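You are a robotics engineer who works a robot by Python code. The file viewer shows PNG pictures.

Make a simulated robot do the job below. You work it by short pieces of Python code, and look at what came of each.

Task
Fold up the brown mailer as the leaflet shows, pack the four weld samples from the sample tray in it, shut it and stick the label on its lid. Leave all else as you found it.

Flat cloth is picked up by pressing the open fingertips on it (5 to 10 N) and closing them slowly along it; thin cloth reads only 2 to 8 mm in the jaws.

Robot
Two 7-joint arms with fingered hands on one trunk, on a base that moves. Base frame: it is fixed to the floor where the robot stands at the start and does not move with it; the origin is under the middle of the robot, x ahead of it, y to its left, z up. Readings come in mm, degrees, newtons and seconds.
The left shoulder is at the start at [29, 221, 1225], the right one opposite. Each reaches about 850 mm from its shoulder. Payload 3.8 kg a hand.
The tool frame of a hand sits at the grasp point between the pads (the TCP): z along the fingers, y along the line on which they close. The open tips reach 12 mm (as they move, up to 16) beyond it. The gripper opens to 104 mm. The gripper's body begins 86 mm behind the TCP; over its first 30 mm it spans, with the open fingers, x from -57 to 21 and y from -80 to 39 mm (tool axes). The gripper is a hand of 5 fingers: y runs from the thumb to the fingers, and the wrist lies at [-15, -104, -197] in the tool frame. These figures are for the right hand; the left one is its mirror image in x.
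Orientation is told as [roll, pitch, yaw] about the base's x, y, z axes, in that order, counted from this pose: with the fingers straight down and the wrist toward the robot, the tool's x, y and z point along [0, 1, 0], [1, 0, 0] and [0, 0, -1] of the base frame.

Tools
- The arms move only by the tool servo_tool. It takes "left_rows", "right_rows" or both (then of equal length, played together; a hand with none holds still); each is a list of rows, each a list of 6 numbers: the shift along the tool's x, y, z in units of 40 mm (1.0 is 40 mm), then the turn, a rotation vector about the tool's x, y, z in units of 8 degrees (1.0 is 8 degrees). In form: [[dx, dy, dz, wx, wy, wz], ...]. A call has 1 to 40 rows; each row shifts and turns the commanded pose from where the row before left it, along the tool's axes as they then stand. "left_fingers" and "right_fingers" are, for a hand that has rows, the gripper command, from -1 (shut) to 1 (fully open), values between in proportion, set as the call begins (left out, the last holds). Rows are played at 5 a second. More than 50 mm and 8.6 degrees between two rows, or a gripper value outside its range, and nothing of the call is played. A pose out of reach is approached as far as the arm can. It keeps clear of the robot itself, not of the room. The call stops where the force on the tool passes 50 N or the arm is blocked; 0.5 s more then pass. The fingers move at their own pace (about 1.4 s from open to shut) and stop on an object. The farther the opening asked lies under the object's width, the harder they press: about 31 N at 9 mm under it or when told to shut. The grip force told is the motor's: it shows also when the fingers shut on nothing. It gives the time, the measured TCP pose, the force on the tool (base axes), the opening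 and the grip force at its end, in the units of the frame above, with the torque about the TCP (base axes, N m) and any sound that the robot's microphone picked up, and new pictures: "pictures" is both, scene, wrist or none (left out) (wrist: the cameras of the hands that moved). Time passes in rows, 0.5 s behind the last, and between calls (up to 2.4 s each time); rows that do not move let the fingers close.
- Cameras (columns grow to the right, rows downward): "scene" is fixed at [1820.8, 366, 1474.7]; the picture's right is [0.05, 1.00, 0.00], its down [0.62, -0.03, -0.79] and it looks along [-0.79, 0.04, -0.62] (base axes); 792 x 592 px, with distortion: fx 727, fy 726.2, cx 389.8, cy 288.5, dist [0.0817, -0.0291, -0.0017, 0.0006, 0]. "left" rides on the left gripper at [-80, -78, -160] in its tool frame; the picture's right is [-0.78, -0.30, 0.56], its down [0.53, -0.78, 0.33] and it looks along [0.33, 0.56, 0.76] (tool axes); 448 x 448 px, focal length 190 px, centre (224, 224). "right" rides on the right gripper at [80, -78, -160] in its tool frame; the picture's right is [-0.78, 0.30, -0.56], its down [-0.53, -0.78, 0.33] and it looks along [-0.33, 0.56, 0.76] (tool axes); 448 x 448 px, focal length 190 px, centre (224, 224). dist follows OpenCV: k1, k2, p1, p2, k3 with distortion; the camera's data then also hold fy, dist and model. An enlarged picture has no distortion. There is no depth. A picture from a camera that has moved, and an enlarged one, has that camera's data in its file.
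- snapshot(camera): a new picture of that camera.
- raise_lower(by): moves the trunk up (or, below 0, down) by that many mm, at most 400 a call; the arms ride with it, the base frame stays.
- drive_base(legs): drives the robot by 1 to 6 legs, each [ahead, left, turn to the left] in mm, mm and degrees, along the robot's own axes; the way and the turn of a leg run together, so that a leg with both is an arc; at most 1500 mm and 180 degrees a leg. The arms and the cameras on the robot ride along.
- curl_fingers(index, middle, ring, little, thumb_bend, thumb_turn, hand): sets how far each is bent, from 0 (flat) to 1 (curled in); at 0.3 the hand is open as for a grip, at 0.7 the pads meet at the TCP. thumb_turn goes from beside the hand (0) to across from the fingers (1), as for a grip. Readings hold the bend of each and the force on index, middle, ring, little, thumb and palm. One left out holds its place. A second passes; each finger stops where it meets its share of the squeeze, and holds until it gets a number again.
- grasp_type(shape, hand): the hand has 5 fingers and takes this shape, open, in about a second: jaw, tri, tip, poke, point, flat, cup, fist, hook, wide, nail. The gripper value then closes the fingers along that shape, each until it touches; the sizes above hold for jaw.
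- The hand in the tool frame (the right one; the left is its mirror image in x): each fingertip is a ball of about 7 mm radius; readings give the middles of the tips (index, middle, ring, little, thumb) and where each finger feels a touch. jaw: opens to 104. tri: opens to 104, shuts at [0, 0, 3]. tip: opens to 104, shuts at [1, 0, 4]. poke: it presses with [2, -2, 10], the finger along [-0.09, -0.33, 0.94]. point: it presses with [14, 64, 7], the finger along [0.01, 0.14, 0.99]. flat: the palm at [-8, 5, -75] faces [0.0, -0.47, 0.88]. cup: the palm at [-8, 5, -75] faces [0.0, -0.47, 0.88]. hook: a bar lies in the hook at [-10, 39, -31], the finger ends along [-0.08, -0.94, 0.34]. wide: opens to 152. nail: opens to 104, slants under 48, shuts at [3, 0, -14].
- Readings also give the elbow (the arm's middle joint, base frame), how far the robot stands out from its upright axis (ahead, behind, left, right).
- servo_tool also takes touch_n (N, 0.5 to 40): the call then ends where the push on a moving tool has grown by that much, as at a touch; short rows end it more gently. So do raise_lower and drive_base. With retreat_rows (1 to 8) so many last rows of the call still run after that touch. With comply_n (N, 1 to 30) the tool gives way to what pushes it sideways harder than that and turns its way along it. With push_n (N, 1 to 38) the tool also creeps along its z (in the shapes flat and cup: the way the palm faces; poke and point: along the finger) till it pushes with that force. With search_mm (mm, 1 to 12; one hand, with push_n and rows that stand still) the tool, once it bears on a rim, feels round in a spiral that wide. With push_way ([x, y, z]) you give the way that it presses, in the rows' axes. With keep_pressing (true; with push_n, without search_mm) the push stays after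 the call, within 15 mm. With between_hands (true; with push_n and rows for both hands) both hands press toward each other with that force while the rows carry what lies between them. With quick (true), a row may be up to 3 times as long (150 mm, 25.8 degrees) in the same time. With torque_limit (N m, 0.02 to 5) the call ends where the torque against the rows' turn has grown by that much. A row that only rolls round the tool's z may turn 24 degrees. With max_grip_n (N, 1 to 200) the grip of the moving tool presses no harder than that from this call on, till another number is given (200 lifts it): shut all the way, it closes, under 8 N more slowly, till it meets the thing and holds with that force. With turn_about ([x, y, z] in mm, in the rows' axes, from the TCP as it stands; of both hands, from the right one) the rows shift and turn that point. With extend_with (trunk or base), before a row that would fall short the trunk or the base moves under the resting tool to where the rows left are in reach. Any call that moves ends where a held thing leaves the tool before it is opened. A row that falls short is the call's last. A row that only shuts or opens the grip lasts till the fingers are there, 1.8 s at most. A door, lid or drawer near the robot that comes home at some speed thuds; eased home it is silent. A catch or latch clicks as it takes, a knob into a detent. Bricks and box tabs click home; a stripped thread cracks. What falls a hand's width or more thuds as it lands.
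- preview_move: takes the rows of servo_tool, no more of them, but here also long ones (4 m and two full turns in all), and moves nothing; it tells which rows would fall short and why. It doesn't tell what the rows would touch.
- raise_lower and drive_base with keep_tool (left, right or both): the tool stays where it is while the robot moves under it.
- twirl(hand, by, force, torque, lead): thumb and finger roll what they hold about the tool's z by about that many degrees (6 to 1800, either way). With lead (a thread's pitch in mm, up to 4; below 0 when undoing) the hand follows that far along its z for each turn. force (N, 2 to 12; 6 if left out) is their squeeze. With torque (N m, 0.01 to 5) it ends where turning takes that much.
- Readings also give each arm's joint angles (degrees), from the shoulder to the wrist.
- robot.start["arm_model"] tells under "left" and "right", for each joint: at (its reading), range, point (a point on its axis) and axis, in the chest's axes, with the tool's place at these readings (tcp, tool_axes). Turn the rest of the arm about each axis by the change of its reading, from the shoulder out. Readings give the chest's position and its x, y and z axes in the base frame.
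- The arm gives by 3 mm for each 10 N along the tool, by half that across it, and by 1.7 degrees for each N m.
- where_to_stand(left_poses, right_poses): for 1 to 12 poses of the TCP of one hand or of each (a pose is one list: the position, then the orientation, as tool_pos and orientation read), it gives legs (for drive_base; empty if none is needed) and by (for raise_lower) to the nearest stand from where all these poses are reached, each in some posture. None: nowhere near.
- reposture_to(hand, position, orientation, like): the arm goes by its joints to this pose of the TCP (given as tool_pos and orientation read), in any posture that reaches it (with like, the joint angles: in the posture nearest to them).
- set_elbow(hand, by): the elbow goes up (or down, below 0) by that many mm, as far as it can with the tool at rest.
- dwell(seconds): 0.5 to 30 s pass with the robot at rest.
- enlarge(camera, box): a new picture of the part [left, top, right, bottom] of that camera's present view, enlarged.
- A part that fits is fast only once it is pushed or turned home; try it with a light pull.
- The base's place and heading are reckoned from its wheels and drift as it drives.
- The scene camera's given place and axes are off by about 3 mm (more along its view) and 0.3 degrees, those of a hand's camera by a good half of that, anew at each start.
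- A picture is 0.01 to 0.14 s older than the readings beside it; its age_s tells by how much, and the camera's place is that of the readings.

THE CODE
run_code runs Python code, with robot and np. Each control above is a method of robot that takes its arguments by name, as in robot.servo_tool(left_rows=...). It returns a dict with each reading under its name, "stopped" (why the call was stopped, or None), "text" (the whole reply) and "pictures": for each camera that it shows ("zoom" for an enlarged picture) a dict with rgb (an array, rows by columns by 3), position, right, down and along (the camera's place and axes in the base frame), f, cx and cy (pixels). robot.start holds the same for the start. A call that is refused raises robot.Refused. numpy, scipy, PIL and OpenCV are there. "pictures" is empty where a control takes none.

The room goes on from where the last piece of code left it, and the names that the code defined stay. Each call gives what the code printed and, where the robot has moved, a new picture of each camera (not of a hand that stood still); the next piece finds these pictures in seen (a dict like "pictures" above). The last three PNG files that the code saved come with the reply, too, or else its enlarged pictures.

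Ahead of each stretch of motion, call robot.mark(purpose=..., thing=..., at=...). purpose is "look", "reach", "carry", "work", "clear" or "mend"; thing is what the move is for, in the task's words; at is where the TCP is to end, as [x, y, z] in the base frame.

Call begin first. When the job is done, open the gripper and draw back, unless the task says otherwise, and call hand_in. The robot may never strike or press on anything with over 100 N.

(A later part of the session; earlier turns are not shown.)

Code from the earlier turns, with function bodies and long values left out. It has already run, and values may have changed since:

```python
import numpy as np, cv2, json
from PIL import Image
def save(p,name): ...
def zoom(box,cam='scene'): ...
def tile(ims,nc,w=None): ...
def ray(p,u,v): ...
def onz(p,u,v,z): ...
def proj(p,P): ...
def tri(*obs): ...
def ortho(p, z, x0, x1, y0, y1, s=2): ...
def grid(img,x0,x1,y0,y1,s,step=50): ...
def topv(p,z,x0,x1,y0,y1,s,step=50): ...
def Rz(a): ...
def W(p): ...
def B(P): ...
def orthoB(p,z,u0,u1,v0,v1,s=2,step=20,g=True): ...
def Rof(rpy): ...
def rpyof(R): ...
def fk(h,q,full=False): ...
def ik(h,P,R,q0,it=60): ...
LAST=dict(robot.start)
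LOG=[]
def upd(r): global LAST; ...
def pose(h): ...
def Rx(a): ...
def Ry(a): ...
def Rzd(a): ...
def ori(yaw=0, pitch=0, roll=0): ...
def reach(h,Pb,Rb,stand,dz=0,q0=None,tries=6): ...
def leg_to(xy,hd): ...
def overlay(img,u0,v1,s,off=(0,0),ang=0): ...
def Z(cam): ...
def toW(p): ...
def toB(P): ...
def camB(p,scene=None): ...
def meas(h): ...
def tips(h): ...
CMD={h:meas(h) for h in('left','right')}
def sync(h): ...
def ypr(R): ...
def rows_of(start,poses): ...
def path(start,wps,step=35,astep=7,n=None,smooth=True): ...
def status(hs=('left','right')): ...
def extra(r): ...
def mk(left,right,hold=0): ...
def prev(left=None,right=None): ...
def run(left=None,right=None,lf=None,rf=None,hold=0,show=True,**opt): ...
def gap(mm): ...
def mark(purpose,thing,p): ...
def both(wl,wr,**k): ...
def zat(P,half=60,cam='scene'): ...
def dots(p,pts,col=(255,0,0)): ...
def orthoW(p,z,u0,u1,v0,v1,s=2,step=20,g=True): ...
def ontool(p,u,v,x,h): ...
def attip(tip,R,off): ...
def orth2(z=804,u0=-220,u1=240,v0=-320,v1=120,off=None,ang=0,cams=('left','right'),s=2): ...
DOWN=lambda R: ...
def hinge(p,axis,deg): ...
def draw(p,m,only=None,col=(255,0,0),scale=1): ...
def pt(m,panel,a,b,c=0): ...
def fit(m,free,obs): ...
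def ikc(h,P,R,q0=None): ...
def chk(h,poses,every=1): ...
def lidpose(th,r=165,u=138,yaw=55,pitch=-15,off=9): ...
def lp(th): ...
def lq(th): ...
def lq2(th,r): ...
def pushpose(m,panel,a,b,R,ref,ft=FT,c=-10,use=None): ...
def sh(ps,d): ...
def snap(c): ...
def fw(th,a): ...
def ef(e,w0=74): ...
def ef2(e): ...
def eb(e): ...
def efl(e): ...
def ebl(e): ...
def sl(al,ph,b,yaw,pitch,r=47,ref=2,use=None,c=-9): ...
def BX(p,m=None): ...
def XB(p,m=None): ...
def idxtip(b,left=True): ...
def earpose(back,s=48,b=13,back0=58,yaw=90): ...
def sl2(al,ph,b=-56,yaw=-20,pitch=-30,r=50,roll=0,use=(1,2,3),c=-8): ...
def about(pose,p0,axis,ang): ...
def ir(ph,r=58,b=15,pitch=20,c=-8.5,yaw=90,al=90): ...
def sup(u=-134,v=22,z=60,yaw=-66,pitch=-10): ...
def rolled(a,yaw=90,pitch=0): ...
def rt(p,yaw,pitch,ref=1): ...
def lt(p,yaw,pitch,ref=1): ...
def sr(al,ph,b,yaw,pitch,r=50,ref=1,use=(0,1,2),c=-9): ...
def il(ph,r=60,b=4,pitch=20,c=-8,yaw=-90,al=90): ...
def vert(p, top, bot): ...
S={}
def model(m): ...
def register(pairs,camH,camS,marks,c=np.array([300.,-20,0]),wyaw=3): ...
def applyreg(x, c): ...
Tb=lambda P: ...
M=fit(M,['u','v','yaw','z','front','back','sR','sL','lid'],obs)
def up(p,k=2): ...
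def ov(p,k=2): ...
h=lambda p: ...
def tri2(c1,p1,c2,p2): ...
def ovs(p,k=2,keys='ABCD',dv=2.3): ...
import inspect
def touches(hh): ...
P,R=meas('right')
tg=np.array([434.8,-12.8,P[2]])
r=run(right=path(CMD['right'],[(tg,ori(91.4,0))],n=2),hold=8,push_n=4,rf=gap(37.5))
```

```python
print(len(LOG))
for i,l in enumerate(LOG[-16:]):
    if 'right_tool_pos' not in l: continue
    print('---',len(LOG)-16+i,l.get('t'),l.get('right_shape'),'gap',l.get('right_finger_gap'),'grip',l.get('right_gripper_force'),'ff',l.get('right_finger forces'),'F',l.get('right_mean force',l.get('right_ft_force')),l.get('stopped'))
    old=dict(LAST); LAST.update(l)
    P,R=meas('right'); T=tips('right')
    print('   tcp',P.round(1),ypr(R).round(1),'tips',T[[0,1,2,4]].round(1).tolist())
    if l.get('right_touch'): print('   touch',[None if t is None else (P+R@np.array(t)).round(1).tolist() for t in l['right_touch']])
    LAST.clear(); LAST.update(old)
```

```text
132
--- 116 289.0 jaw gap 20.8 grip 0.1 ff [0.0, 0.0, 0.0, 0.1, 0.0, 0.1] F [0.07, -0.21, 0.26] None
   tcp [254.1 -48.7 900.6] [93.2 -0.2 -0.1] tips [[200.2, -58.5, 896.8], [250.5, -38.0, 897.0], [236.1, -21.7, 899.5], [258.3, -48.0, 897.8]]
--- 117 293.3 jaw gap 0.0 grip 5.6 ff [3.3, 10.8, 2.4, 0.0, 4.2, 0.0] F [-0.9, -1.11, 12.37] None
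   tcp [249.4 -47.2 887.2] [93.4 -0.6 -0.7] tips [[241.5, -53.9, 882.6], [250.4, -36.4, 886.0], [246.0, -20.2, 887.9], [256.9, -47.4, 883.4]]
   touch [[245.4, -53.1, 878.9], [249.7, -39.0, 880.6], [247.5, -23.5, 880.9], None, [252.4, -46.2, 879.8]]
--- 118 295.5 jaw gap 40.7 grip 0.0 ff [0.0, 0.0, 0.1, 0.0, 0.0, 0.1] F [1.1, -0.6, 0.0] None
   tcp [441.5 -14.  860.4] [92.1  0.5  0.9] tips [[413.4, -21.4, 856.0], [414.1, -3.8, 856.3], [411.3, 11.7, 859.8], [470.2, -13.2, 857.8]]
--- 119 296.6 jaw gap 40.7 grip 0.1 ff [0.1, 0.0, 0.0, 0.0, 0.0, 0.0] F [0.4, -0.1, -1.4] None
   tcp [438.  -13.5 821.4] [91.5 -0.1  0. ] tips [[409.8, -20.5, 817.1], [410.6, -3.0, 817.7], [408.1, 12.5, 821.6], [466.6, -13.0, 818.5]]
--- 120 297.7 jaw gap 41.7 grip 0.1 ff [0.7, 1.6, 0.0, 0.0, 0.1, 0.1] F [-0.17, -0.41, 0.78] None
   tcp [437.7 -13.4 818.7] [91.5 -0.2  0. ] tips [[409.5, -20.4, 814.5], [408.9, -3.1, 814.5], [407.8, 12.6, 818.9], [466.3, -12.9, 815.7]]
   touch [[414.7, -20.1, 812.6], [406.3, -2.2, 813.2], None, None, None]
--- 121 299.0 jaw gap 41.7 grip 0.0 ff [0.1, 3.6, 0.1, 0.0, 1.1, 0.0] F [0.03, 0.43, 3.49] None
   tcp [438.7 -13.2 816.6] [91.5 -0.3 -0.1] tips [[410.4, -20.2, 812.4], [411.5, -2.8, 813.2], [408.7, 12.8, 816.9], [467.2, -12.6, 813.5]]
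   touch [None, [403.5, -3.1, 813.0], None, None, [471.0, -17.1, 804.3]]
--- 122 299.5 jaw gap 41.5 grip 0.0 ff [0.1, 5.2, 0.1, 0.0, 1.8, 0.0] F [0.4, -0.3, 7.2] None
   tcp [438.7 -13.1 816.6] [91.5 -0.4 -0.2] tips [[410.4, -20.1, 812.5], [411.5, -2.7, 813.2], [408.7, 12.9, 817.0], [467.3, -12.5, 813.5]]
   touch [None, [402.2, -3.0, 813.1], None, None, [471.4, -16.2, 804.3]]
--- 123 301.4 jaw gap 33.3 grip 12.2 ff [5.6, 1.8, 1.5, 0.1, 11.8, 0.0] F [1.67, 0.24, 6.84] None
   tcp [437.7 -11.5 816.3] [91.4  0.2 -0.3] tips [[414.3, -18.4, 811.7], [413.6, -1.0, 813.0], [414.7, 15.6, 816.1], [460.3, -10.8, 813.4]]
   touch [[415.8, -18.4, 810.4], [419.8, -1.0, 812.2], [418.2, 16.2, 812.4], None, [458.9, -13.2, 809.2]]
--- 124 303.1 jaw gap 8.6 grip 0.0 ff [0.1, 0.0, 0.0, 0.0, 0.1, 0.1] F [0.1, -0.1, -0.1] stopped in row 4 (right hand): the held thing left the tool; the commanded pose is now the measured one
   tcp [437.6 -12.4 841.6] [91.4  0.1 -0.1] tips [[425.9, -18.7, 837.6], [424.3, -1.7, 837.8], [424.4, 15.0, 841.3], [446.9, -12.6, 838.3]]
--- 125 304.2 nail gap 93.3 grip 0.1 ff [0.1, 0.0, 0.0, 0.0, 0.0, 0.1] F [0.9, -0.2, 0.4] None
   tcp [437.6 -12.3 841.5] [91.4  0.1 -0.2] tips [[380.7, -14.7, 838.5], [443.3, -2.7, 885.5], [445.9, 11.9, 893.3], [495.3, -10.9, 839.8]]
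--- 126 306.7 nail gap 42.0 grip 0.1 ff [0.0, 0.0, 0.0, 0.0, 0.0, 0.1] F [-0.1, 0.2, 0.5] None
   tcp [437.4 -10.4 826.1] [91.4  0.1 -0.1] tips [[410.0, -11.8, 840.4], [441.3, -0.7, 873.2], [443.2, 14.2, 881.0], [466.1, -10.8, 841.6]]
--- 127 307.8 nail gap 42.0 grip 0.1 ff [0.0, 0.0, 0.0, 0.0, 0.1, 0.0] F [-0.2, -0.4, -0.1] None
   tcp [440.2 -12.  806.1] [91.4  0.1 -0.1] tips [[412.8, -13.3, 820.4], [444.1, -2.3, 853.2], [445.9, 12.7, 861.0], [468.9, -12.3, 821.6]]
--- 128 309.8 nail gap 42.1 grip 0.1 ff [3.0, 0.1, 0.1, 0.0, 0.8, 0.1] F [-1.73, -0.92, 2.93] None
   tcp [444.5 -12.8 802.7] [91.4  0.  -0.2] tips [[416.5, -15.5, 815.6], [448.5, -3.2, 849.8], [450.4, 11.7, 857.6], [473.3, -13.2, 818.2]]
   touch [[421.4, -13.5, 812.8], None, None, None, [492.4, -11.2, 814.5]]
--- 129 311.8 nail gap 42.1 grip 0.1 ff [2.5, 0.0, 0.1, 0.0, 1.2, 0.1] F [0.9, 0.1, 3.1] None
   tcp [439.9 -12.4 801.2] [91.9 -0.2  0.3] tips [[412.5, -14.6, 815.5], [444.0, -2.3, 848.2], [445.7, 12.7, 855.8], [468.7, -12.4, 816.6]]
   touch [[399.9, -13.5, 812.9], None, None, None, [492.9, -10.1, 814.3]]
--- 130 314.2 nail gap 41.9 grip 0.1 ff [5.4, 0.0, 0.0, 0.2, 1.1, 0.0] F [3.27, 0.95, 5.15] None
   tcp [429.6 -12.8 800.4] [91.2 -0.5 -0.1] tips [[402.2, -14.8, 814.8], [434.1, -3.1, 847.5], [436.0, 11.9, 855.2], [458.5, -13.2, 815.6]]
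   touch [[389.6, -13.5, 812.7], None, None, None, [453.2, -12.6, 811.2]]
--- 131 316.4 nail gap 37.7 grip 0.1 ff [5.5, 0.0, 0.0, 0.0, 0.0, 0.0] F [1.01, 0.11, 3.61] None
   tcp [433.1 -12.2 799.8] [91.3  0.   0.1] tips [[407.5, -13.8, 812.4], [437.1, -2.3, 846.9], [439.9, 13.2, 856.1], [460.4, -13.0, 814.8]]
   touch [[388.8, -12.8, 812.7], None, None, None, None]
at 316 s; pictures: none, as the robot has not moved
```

```python
P,R=meas('right'); T=tips('right')
p2=about((P,ori(91.4,0)),T[0],[0,1,0],2.2)
print(p2[0])
mark('reach','weld sample',p2[0])
r=run(right=path(CMD['right'],[p2],n=1),hold=5,push_n=4)
print(touches('right'))
r=run(right=[CMD['right']],hold=6,push_n=3,rf=-1,max_grip_n=10)
print(touches('right'),LAST['right_gripper_force'],LAST['right_fingertips'])
Image.fromarray(ovs(snap('right'),2)).save('r.png')
```

```text
[432.58191926 -12.20094405 798.82770267]
  >> None | left_mean force: [-0.09, -0.18, 0.0] | right_mean force: [0.92, 0.72, 3.5] | right_touch: [[0.1, 46.2, -12.9], -, -, -, -] | right joints allow a turn about the tool's z of: [50.0, -100.0]
right tcp [432.6 -13.6 798.8] ypr [91.8 -1.8  0. ] cmd-err [0. 0. 0.] F [ 1.2 -0.3  3.7] gap 38.0 ff [4.0, 0.0, 0.0, 0.1, 0.0, 0.0] elbow [ 587. -306. 1086.] q [ 38.  56. -48.  75. 105. -72. -91.]
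    idx [407.5 -16.2 813.9] mid [438.   -3.8 845.7] ring [441.   11.7 854.8] thumb [460.4 -14.2 812.9]
[array([386.9, -15.1, 813.1]), None, None, None, None]
  >> None | left_mean force: [-0.15, 0.13, -0.04] | right_mean force: [0.36, 0.02, 3.01] | right_touch: [[1.4, 17.5, -11.7], -, -, -, [-0.1, -18.2, -9.5]] | right joints allow a turn about the tool's z of: [50.0, -100.0]
right tcp [431.7 -12.6 796.4] ypr [91.8 -1.5 -0.2] cmd-err [0. 0. 0.] F [ 0.7 -0.   3.1] gap 31.6 ff [9.6, 0.0, 0.0, 0.1, 10.2, 0.1] elbow [ 586. -308. 1085.] q [ 38.  56. -48.  76. 104. -72. -90.]
    idx [409.  -15.4 810.4] mid [435.7  -2.6 856.1] ring [437.2  12.4 861. ] thumb [455.8 -14.2 810.6]
[array([414.6, -14.6, 808.5]), None, None, None, array([450.1, -12. , 805.4])] 10.1 [[2.1, 23.1, -13.4], [-10.1, -2.7, -59.8], [-25.0, -4.6, -64.7], [-36.6, -5.1, -70.8], [2.3, -23.7, -14.8]]
at 321 s; pictures: scene, right, r.png
```

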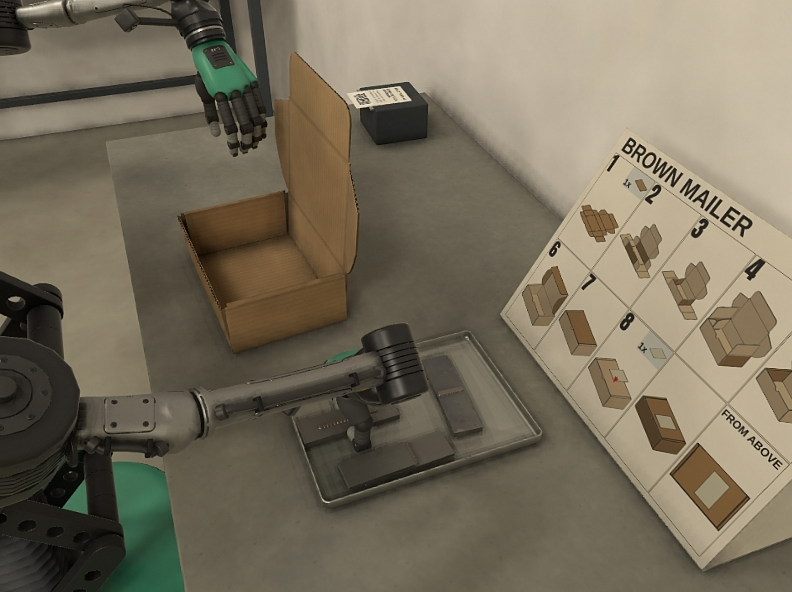

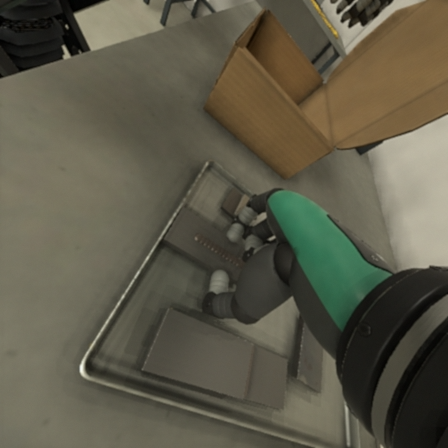

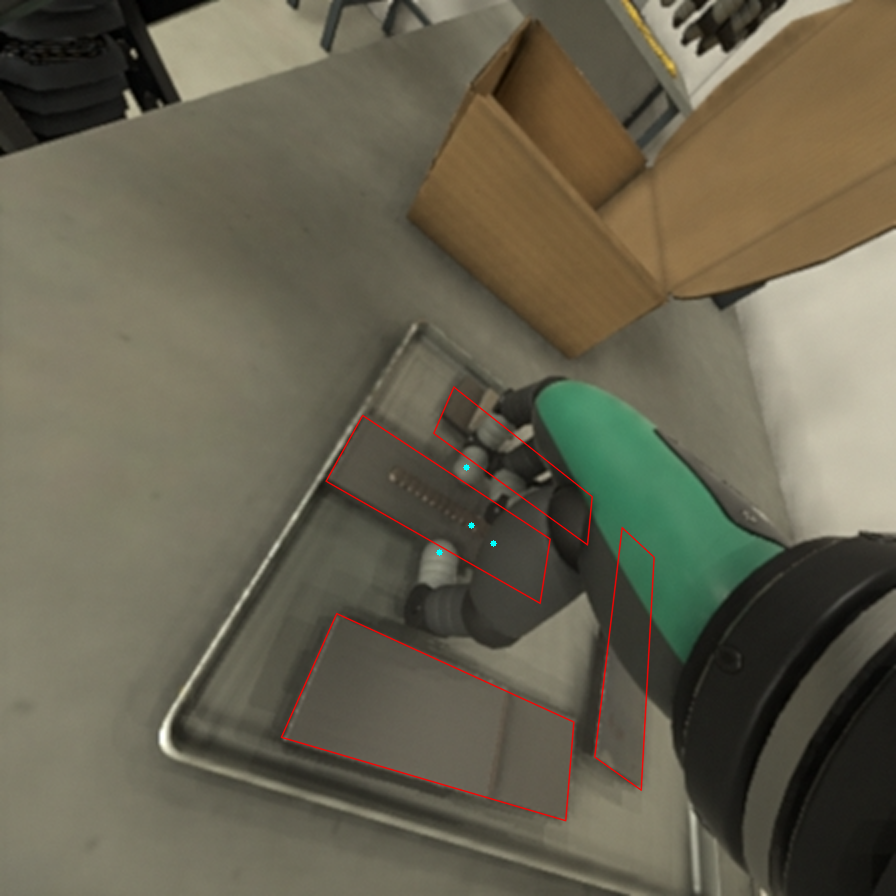

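```python
P,R=meas('right')
tg=P+[0,0,34]
mark('carry','weld sample',tg)
r=run(right=path(CMD['right'],[(tg,R)],n=5),hold=3)
print(touches('right'),LAST['right_gripper_force'],LAST['right_fingertips'],LAST['right_wrist_torque'])
Image.fromarray(up(snap('right'),2)).save('r.png')
```

```text
>> None | left_mean force: [0.04, 0.02, -0.35] | right_mean force: [0.51, 0.23, -2.58] | right_touch: [[1.3, 18.1, -11.8], -, -, -, [-0.5, -17.8, -11.2]] | right joints allow a turn about the tool's z of: [220.0, -110.0]
right tcp [433.6 -12.7 828.8] ypr [91.9 -1.6  0.1] cmd-err [ 1.9 -0.1 -1.6] F [ 0.6 -0.1 -3. ] gap 30.7 ff [7.9, 0.0, 0.0, 0.0, 7.9, 0.1] elbow [ 598. -312. 1096.] q [ 39.  58. -46.  80. 105. -74. -87.]
    idx [412.  -15.5 843.4] mid [437.6  -2.3 888.5] ring [439.2  12.6 893.3] thumb [457.7 -14.2 842.9]
[array([415.9, -14.5, 841.1]), None, None, None, array([451.6, -11.6, 839.5])] 9.8 [[2.2, 22.0, -14.0], [-10.1, -2.7, -59.8], [-25.0, -4.6, -64.7], [-36.6, -5.1, -70.8], [2.3, -23.7, -14.8]] [0.01, 0.03, -0.04]
at 322 s; pictures: scene, right, r.png
```

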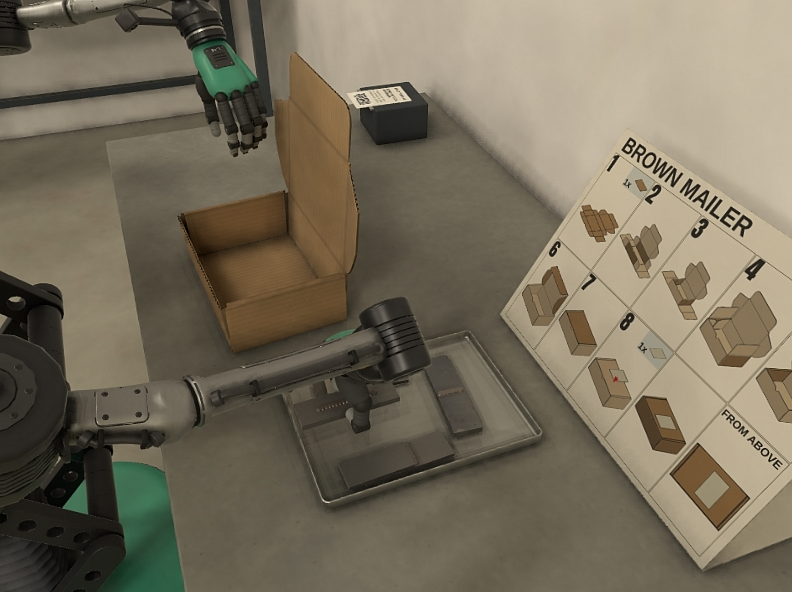

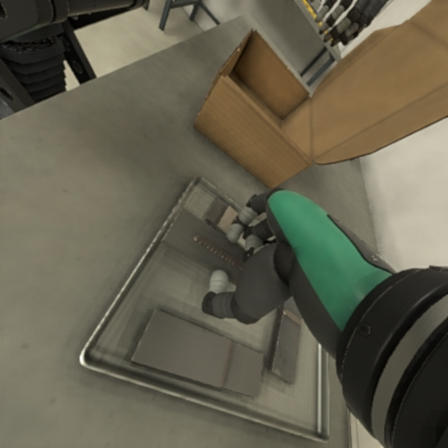

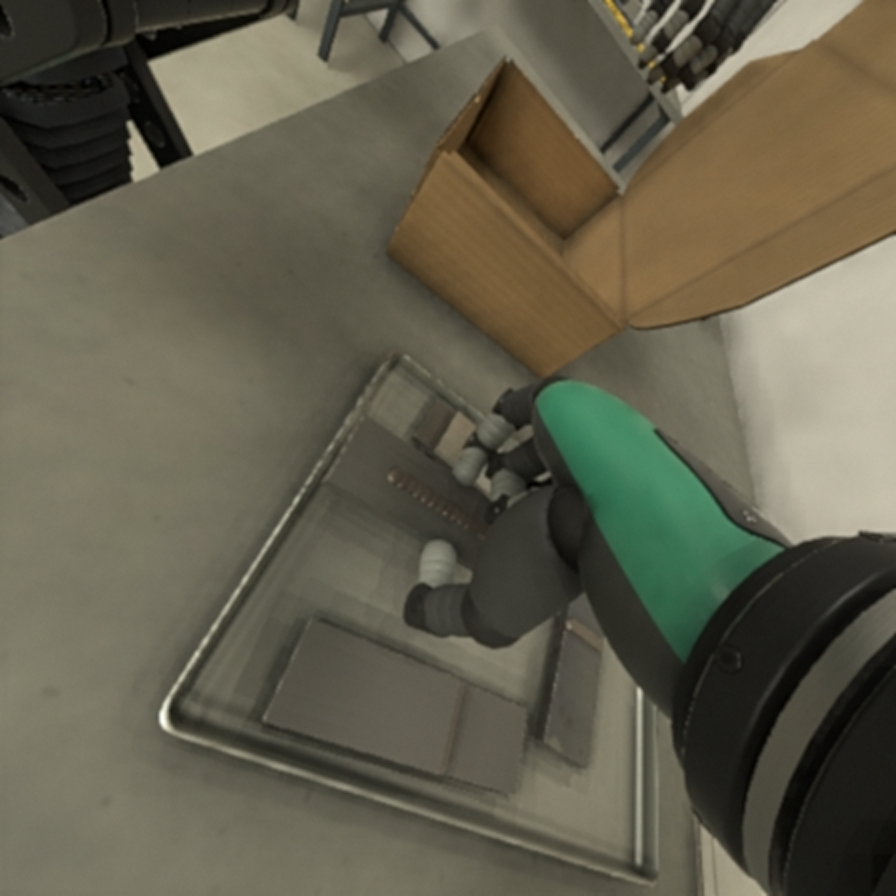

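```python
Rb=ori(M['yaw']+90,-1.0)
tgt=XB([-37,8,0]); print(tgt)
wps=[([428,-14,868],ori(92,-1.5)),([365,-28,906],ori(92.5,-1.3)),([200,-38,912],Rb),([tgt[0]+8,tgt[1],903],Rb),([tgt[0],tgt[1],870],Rb),([tgt[0],tgt[1],815],Rb)]
ps=path(CMD['right'],wps,step=24); print(len(ps)); prev(right=ps)
print(np.round([p for p,r in ps]))
s=snap('scene'); 
z=robot.enlarge(camera='scene',box=[270,320,470,470])['pictures']['zoom']; Image.fromarray(z['rgb']).save('z.png')
l=snap('left'); Image.fromarray(draw(l,M,scale=2) if False else up(l,2)).save('l.png')
```

```text
[ 92.59067538 -40.7084172  803.        ]
22
every row is in reach
right fingertips at the last pose, as now bent (base frame): [[905.0, 189.0, 829.0], [925.0, 209.0, 874.0], [921.0, 225.0, 880.0], [917.0, 236.0, 886.0], [948.0, 206.0, 830.0]]
[[430. -13. 854.]
 [427. -14. 871.]
 [414. -18. 886.]
 [393. -23. 898.]
 [371. -27. 905.]
 [352. -29. 907.]
 [331. -31. 908.]
 [310. -33. 910.]
 [289. -34. 910.]
 [267. -35. 911.]
 [245. -36. 912.]
 [224. -37. 912.]
 [202. -38. 912.]
 [179. -39. 912.]
 [154. -39. 911.]
 [129. -40. 909.]
 [110. -41. 906.]
 [ 99. -41. 902.]
 [ 93. -41. 880.]
 [ 93. -41. 858.]
 [ 93. -41. 836.]
 [ 93. -41. 815.]]
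at 322 s; pictures: scene, z.png, l.png
```

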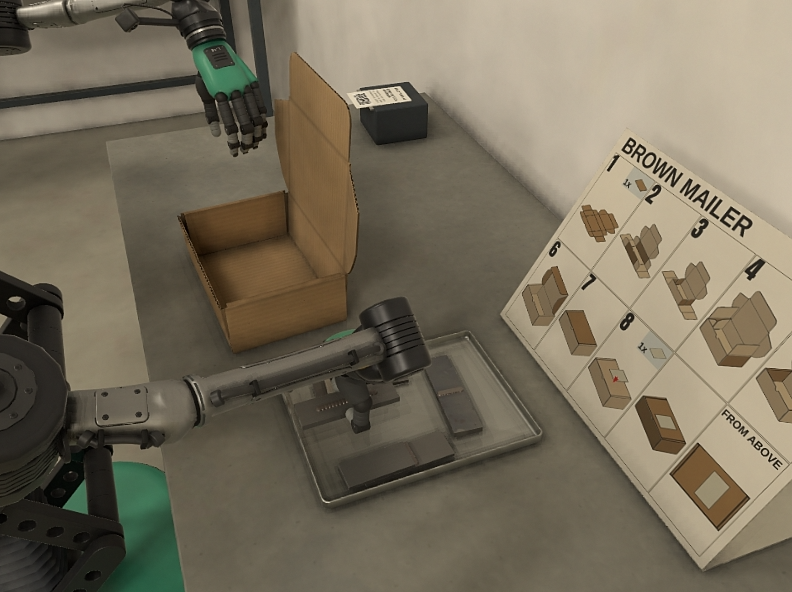

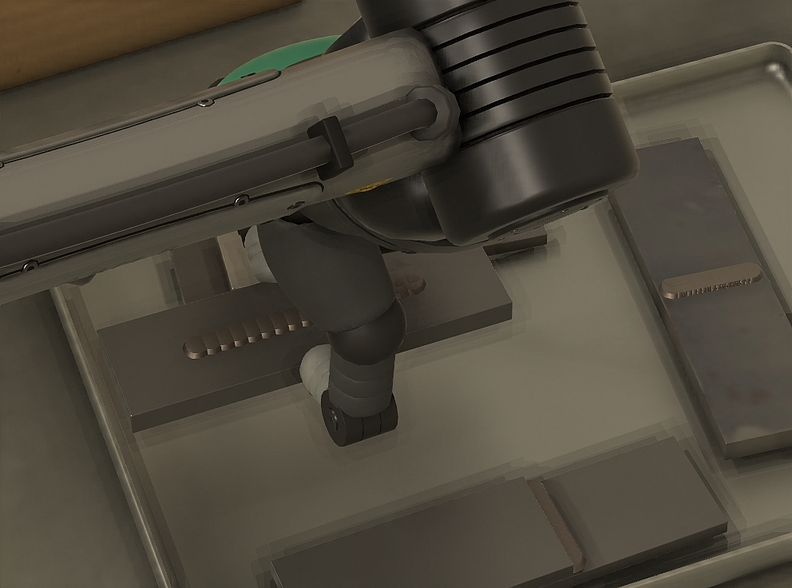

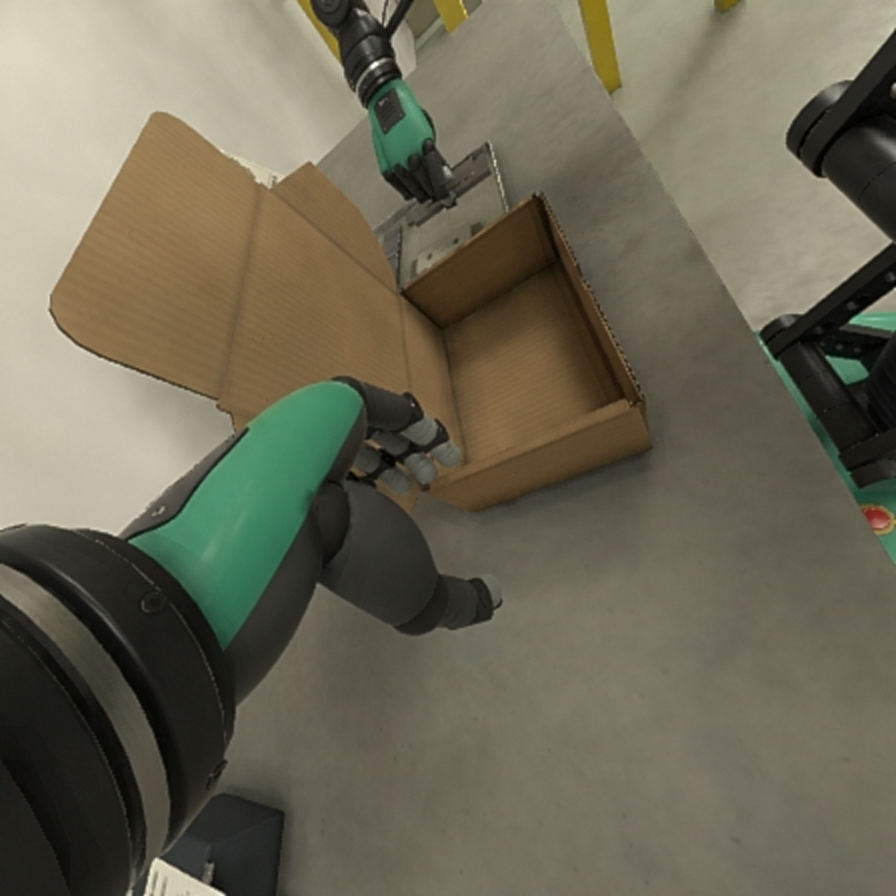

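```python
P,R=meas('right'); W=P+R@np.array([-15,-104,-197]); print(W)
for dz in (0,50,100,150): print(dz,proj(s,W+[0,0,dz]).round())
for px in [(409,300),(431,358),(428,345)]:
    for zz in (1030,1060,1090,1120): print(px,zz,onz(s,px,zz).round())
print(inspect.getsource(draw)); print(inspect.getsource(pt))
for a,b in [(0,318),(0,390),(114,318),(181.5,229),(181.5,287)]:
    print(a,b,BX(pt(M,'tuck' if b>318 else ('wR' if a>114 else 'lid'),a,b)).round(1))
```

```text
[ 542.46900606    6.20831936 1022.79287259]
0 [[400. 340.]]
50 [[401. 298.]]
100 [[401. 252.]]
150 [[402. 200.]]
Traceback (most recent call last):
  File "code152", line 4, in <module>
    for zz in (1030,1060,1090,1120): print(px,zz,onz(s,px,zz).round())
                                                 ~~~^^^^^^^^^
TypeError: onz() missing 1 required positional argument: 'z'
at 322 s; pictures: none, as the robot has not moved
```

```python
for px in [(409,300),(431,358),(428,345)]:
    for zz in (1000,1030,1060): print(px,zz,onz(s,px[0],px[1],zz).round())
```

```text
(409, 300) 1000 [ 465.   47. 1000.]
(409, 300) 1030 [ 499.   33. 1030.]
(409, 300) 1060 [ 533.   18. 1060.]
(431, 358) 1000 [ 553.   34. 1000.]
(431, 358) 1030 [ 581.   20. 1030.]
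(431, 358) 1060 [ 610.    6. 1060.]
(428, 345) 1000 [ 535.   38. 1000.]
(428, 345) 1030 [ 565.   24. 1030.]
(428, 345) 1060 [ 595.   10. 1060.]
at 322 s; pictures: none, as the robot has not moved
```

```python
mark('carry','weld sample',[tgt[0],tgt[1],797])
r=run(right=ps)
print(touches('right'))
if not r['stopped']:
    r=run(right=path(CMD['right'],[([tgt[0],tgt[1],793],Rb)],step=4),touch_n=2.5)
    print(touches('right'))
Image.fromarray(up(snap('left'),2)).save('l.png')
```

```text
>> None | right_touch: [[-0.2, 18.4, -10.4], -, -, -, [-0.9, -18.1, -7.9]] | right joints allow a turn about the tool's z of: [150.0, -120.0]
right tcp [ 93.6 -39.2 814.9] ypr [93.2 -1.2  0.2] cmd-err [ 1.   1.5 -0.1] F [-0.3  0.5 -2.7] gap 30.2 ff [7.3, 0.1, 0.1, 0.0, 7.8, 0.1] elbow [ 454. -228. 1032.] q [ 47.  24. -64.  87.  75. -61. -46.]
    idx [ 72.1 -43.1 828. ] mid [ 97.  -28.7 874.6] ring [ 98.1 -13.6 879.4] thumb [117.7 -40.1 829.2]
[array([ 75.4, -39.9, 825.7]), None, None, None, array([111.8, -37.2, 822.4])]
  >> stopped in row 6 (right hand): the force on the tool changed by as much as was asked; the commanded pose now lies on the row's line, as far along as the tool got | right_touch: [[0.5, 19.1, -10.4], -, -, -, [-1.3, -17.7, -9.5]] | right joints allow a turn about the tool's z of: [140.0, -120.0] | stopped in row 6 (right hand): the force on the tool changed by as much as was asked; the commanded pose now lies on the row's line, as far along as the tool got
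right tcp [ 94.2 -39.9 800.5] ypr [93.2 -1.2  0.2] cmd-err [0. 0. 0.] F [-0.3 -0.6 -2.3] gap 30.2 ff [8.5, 0.0, 0.0, 0.0, 8.9, 0.0] elbow [ 448. -233. 1029.] q [ 46.  24. -65.  85.  75. -60. -48.]
    idx [ 71.4 -43.1 813.4] mid [ 97.6 -29.4 860.2] ring [ 98.4 -14.9 865.3] thumb [117.7 -38.9 814.9]
[array([ 75.4, -41.4, 811.3]), None, None, None, array([112. , -37.6, 809.6])]
at 329 s; pictures: scene, right, l.png
```

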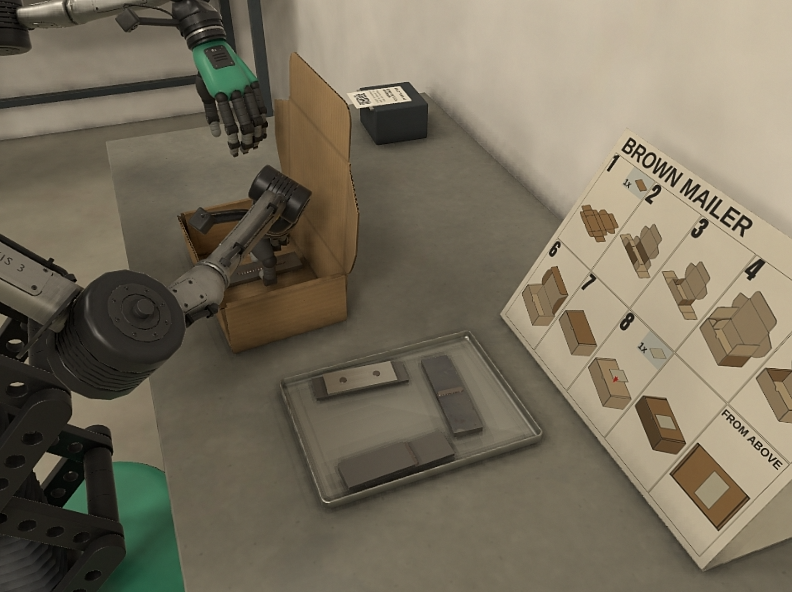

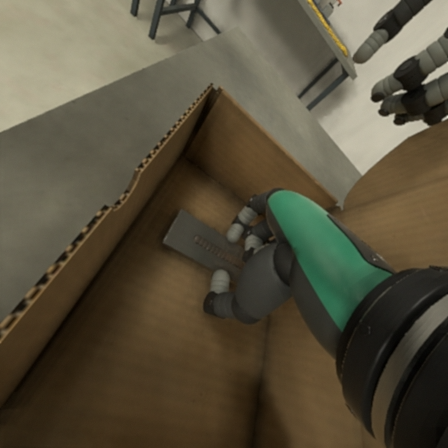

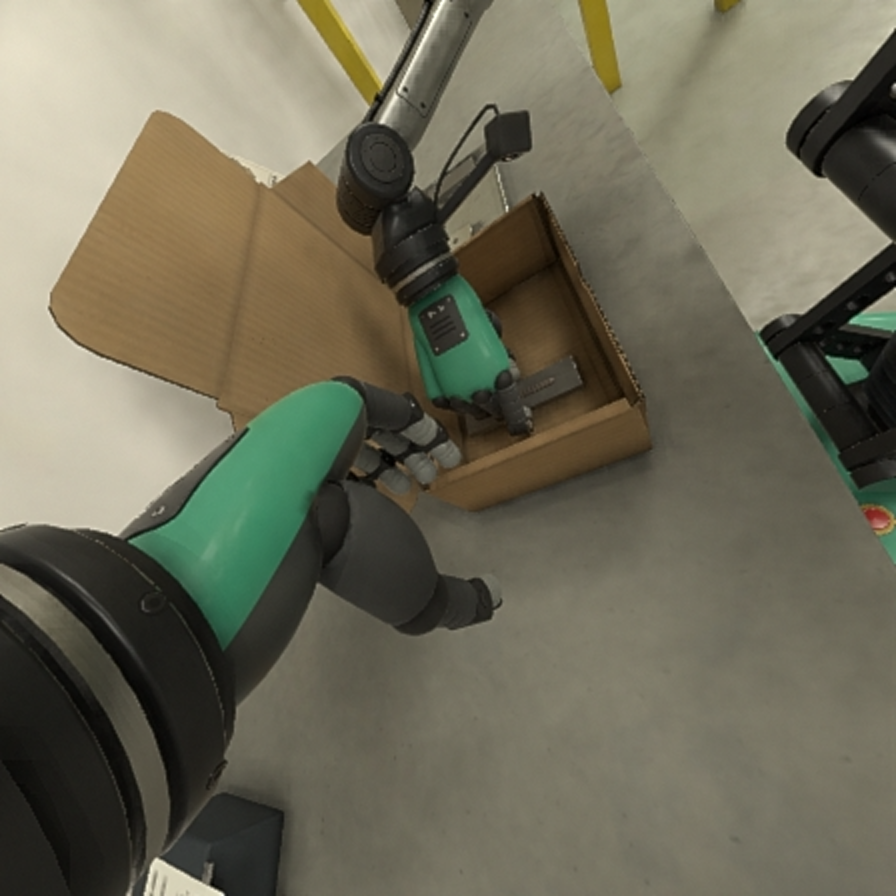

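```python
z=camB(robot.enlarge(camera='scene',box=[285,330,485,480])['pictures']['zoom'],True)
Image.fromarray(ovs(z,1,keys=['A','C','D'],dv=0)).save('z.png')
z2=camB(robot.enlarge(camera='scene',box=[295,335,427,434])['pictures']['zoom'],True)
Image.fromarray(z2['rgb']).save('z2.png')
z3=camB(robot.enlarge(camera='scene',box=[330,415,462,514])['pictures']['zoom'],True)
Image.fromarray(z3['rgb']).save('z3.png')
```

```text
at 329 s; pictures: z.png, z2.png, z3.png
```

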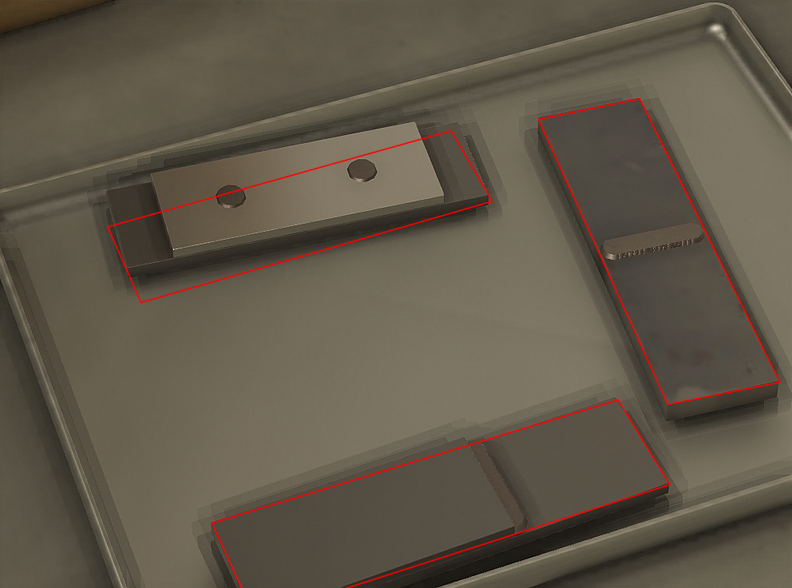

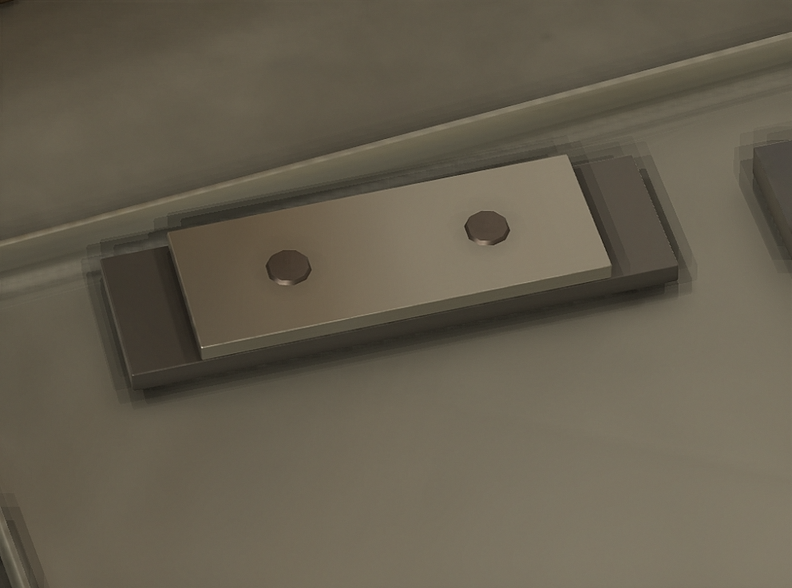

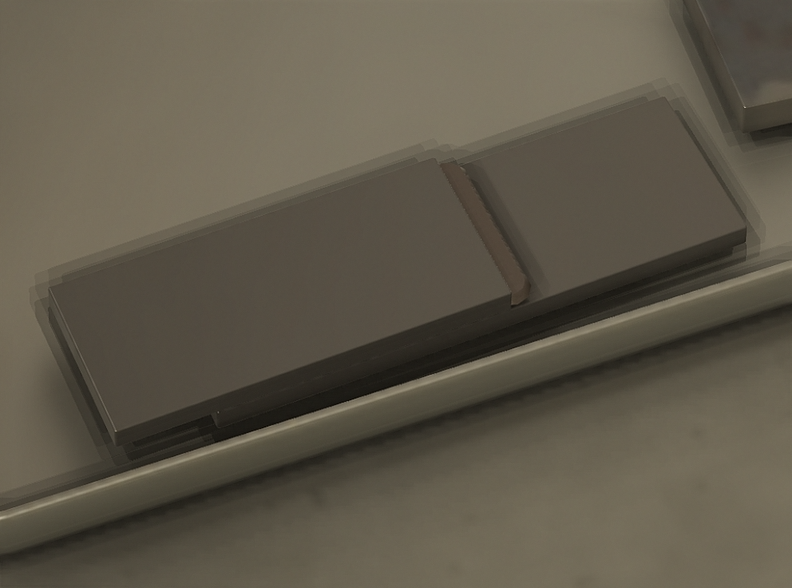

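```python
At=[onz(z2,*p,814) for p in [(167,233),(202,347),(611,266),(568,155)]]
Ab=[onz(z2,*p,810) for p in [(101,258),(133,375),(678,266),(632,156)]]
print(np.round(At,1),np.round(Ab,1))
S['A']=Ab; S['Atop']=At
c=np.mean(Ab,0); d=(Ab[2]+Ab[3]-Ab[0]-Ab[1]); print(c,np.degrees(np.arctan2(-d[0],d[1])), np.mean(At,0))
print('left rim top',[onz(z2,*p,815).round(1) for p in [(0,242),(200,189),(400,136),(600,83),(790,34)]])
print('left rim top inner',[onz(z2,*p,815).round(1) for p in [(0,247),(400,141),(790,39)]])
print('right rim top inner',[onz(z3,*p,815).round(1) for p in [(0,511),(400,384),(790,260)]])
print('C',[onz(z3,*p).round(1) for p in [(48,288,815),(116,431,815),(510,293,815),(441,167,815),(746,228,810),(668,109,810),(216,414,810)]])
```

```text
[[353.5 -22.6 814. ]
 [388.3 -25.7 814. ]
 [397.5  62.7 814. ]
 [362.5  66.5 814. ]] [[351.7 -37.1 810. ]
 [387.  -40.6 810. ]
 [399.   77.6 810. ]
 [364.   81.1 810. ]]
[375.4298473   20.26198063 810.        ] -5.880429440203183 [375.44288932  20.2401479  814.        ]
left rim top [array([344.1, -57. , 815. ]), array([344.2, -12.2, 815. ]), array([344.4,  33.9, 815. ]), array([344.5,  81.2, 815. ]), array([345.1, 127.2, 815. ])]
left rim top inner [array([345.6, -57.4, 815. ]), array([345.9,  33.3, 815. ]), array([346.6, 126.6, 815. ])]
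right rim top inner [array([539.4, -71.7, 815. ]), array([539.8,   5.1, 815. ]), array([540.2,  84.3, 815. ])]
C [array([495.4, -48.3, 815. ]), array([530.7, -46.8, 815. ]), array([528.1,  32. , 815. ]), array([495.5,  31.4, 815. ]), array([526.7,  81.8, 810. ]), array([494.4,  80.2, 810. ]), array([530.2, -27.4, 810. ])]
at 329 s; pictures: none, as the robot has not moved
```

```python
P,R=meas('right')
nA=np.array([np.cos(np.radians(-5.9)),np.sin(np.radians(-5.9)),0]); cA=np.array([375.4,22.4,0]); RA=ori(84.1,-1.5)
pA=cA+5.8*nA
mark('clear','weld sample',[P[0],P[1],895])
r=run(right=[(P+[0,0,-2],R),(P+[0,0,-2],R)],rf=gap(44),max_grip_n=10,show=True)
mark('reach','weld sample',[pA[0],pA[1],805])
wps=[(P+[0,0,45],R),([P[0]+12,P[1],890],R),([190,-34,905],ori(91,-1.3)),([310,-8,900],ori(87,-1.5)),([pA[0]-4,pA[1]-2,868],RA),([pA[0],pA[1],822],RA)]
ps=path(CMD['right'],wps,step=38); print(np.round([p for p,r in ps]))
r=run(right=ps)
p=snap('right'); Image.fromarray(ovs(p,2,keys=['A','Atop','C','D'])).save('r.png')
zz=zat(meas('right')[0]+[-15,0,-10],50,'right'); Image.fromarray(ovs(zz,1,keys=['A','Atop'])).save('z.png')
```

```text
>> None | right joints allow a turn about the tool's z of: [140.0, -120.0]
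right tcp [ 92.  -39.4 798.6] ypr [93.1 -1.2  0.2] cmd-err [-2.2  0.5  0.1] F [-0.8  0.1 -0.1] gap 36.4 ff [0.1, 0.0, 0.0, 0.0, 0.0, 0.1] elbow [ 449. -232. 1029.] q [ 46.  24. -65.  85.  75. -60. -48.]
    idx [ 66.  -43.1 811.7] mid [ 95.6 -29.9 856.6] ring [ 96.3 -14.4 863.4] thumb [118.1 -38.8 813.7]
[[ 94. -40. 832.]
 [ 97. -40. 867.]
 [109. -40. 892.]
 [137. -38. 900.]
 [175. -35. 905.]
 [208. -32. 905.]
 [241. -26. 904.]
 [274. -18. 903.]
 [305. -10. 900.]
 [338.   2. 894.]
 [369.  16. 879.]
 [379.  21. 858.]
 [381.  22. 822.]]
  >> None | right joints allow a turn about the tool's z of: [170.0, -110.0]
right tcp [379.8  20.9 824.7] ypr [84.2 -1.5 -0.3] cmd-err [-1.4 -0.9  2.7] F [ 0.   0.4 -0.2] gap 43.9 ff [0.1, 0.1, 0.1, 0.0, 0.0, 0.1] elbow [ 572. -289. 1080.] q [ 41.  51. -48.  79.  98. -68. -75.]
    idx [351.   23.7 840. ] mid [386.1  30.  872.6] ring [390.5  44.4 879.5] thumb [409.7  16.9 839.1]
at 333 s; pictures: scene, right, r.png, z.png
```

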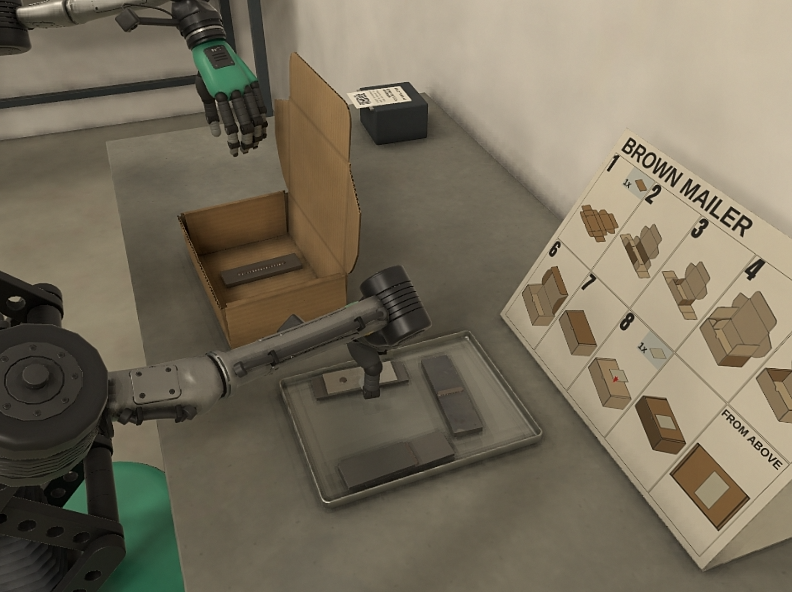

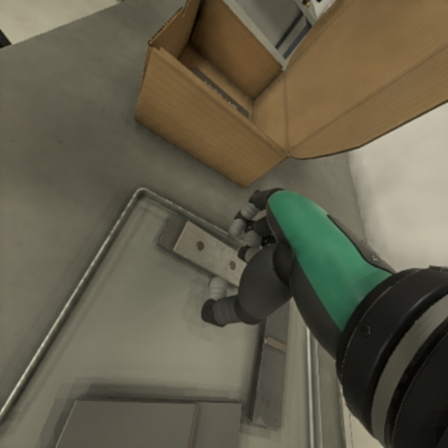

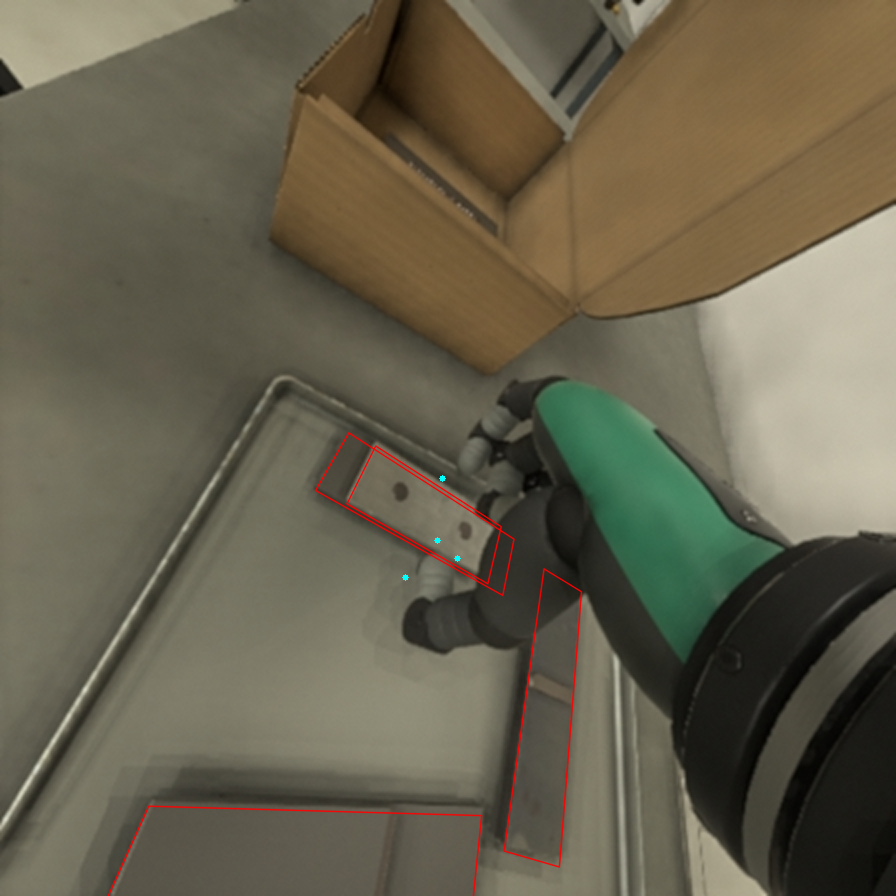

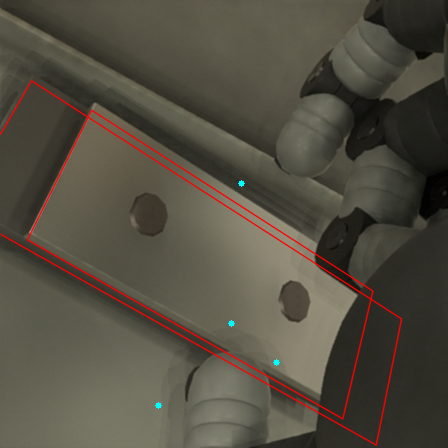

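```python
mark('reach','weld sample',[pA[0],pA[1],803])
r=run(right=path(CMD['right'],[([pA[0],pA[1],801],RA)],step=5),touch_n=2)
print(touches('right'))
P,R=meas('right')
tg=np.r_[(pA+25*nA)[:2],P[2]-2]
mark('work','weld sample',[tg[0],tg[1],797])
r=run(right=path(CMD['right'],[(tg,RA)],n=10),hold=3,push_n=4)
print(touches('right'))
p=snap('right'); Image.fromarray(ovs(p,2,keys=['A','Atop','C','D'])).save('r.png')
```

```text
>> None | right_touch: [[1.6, 31.4, -8.9], -, -, -, -] | right joints allow a turn about the tool's z of: [180.0, -110.0]
right tcp [379.7  23.8 803.8] ypr [84.3 -1.5 -0.4] cmd-err [-1.4  2.   2.8] F [0.4 0.2 1.3] gap 44.3 ff [1.0, 0.0, 0.1, 0.0, 0.0, 0.1] elbow [ 567. -291. 1073.] q [ 40.  50. -48.  76.  98. -67. -78.]
    idx [351.   26.5 819.1] mid [386.   32.8 851.7] ring [390.4  47.1 858.7] thumb [409.7  19.8 818.2]
[array([348.6,  25.2, 813.5]), None, None, None, None]
  >> None | left_mean force: [0.34, -0.04, -0.06] | right_mean force: [-2.16, 0.03, 4.27] | right_touch: [[1.3, 25.5, -9.1], -, -, -, -] | right joints allow a turn about the tool's z of: [180.0, -110.0]
right tcp [403.6  20.1 802.3] ypr [84.3 -1.7 -0.5] cmd-err [0. 0. 0.] F [-1.3  0.4  5.2] gap 43.6 ff [4.5, 0.0, 0.0, 0.0, 0.0, 0.0] elbow [ 571. -296. 1074.] q [ 39.  51. -46.  75. 100. -68. -81.]
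    idx [374.8  22.8 817.7] mid [410.   29.  850.2] ring [414.4  43.4 857.2] thumb [433.5  16.  816.6]
[array([378.3,  21.3, 812.1]), None, None, None, None]
at 337 s; pictures: scene, right, r.png
```

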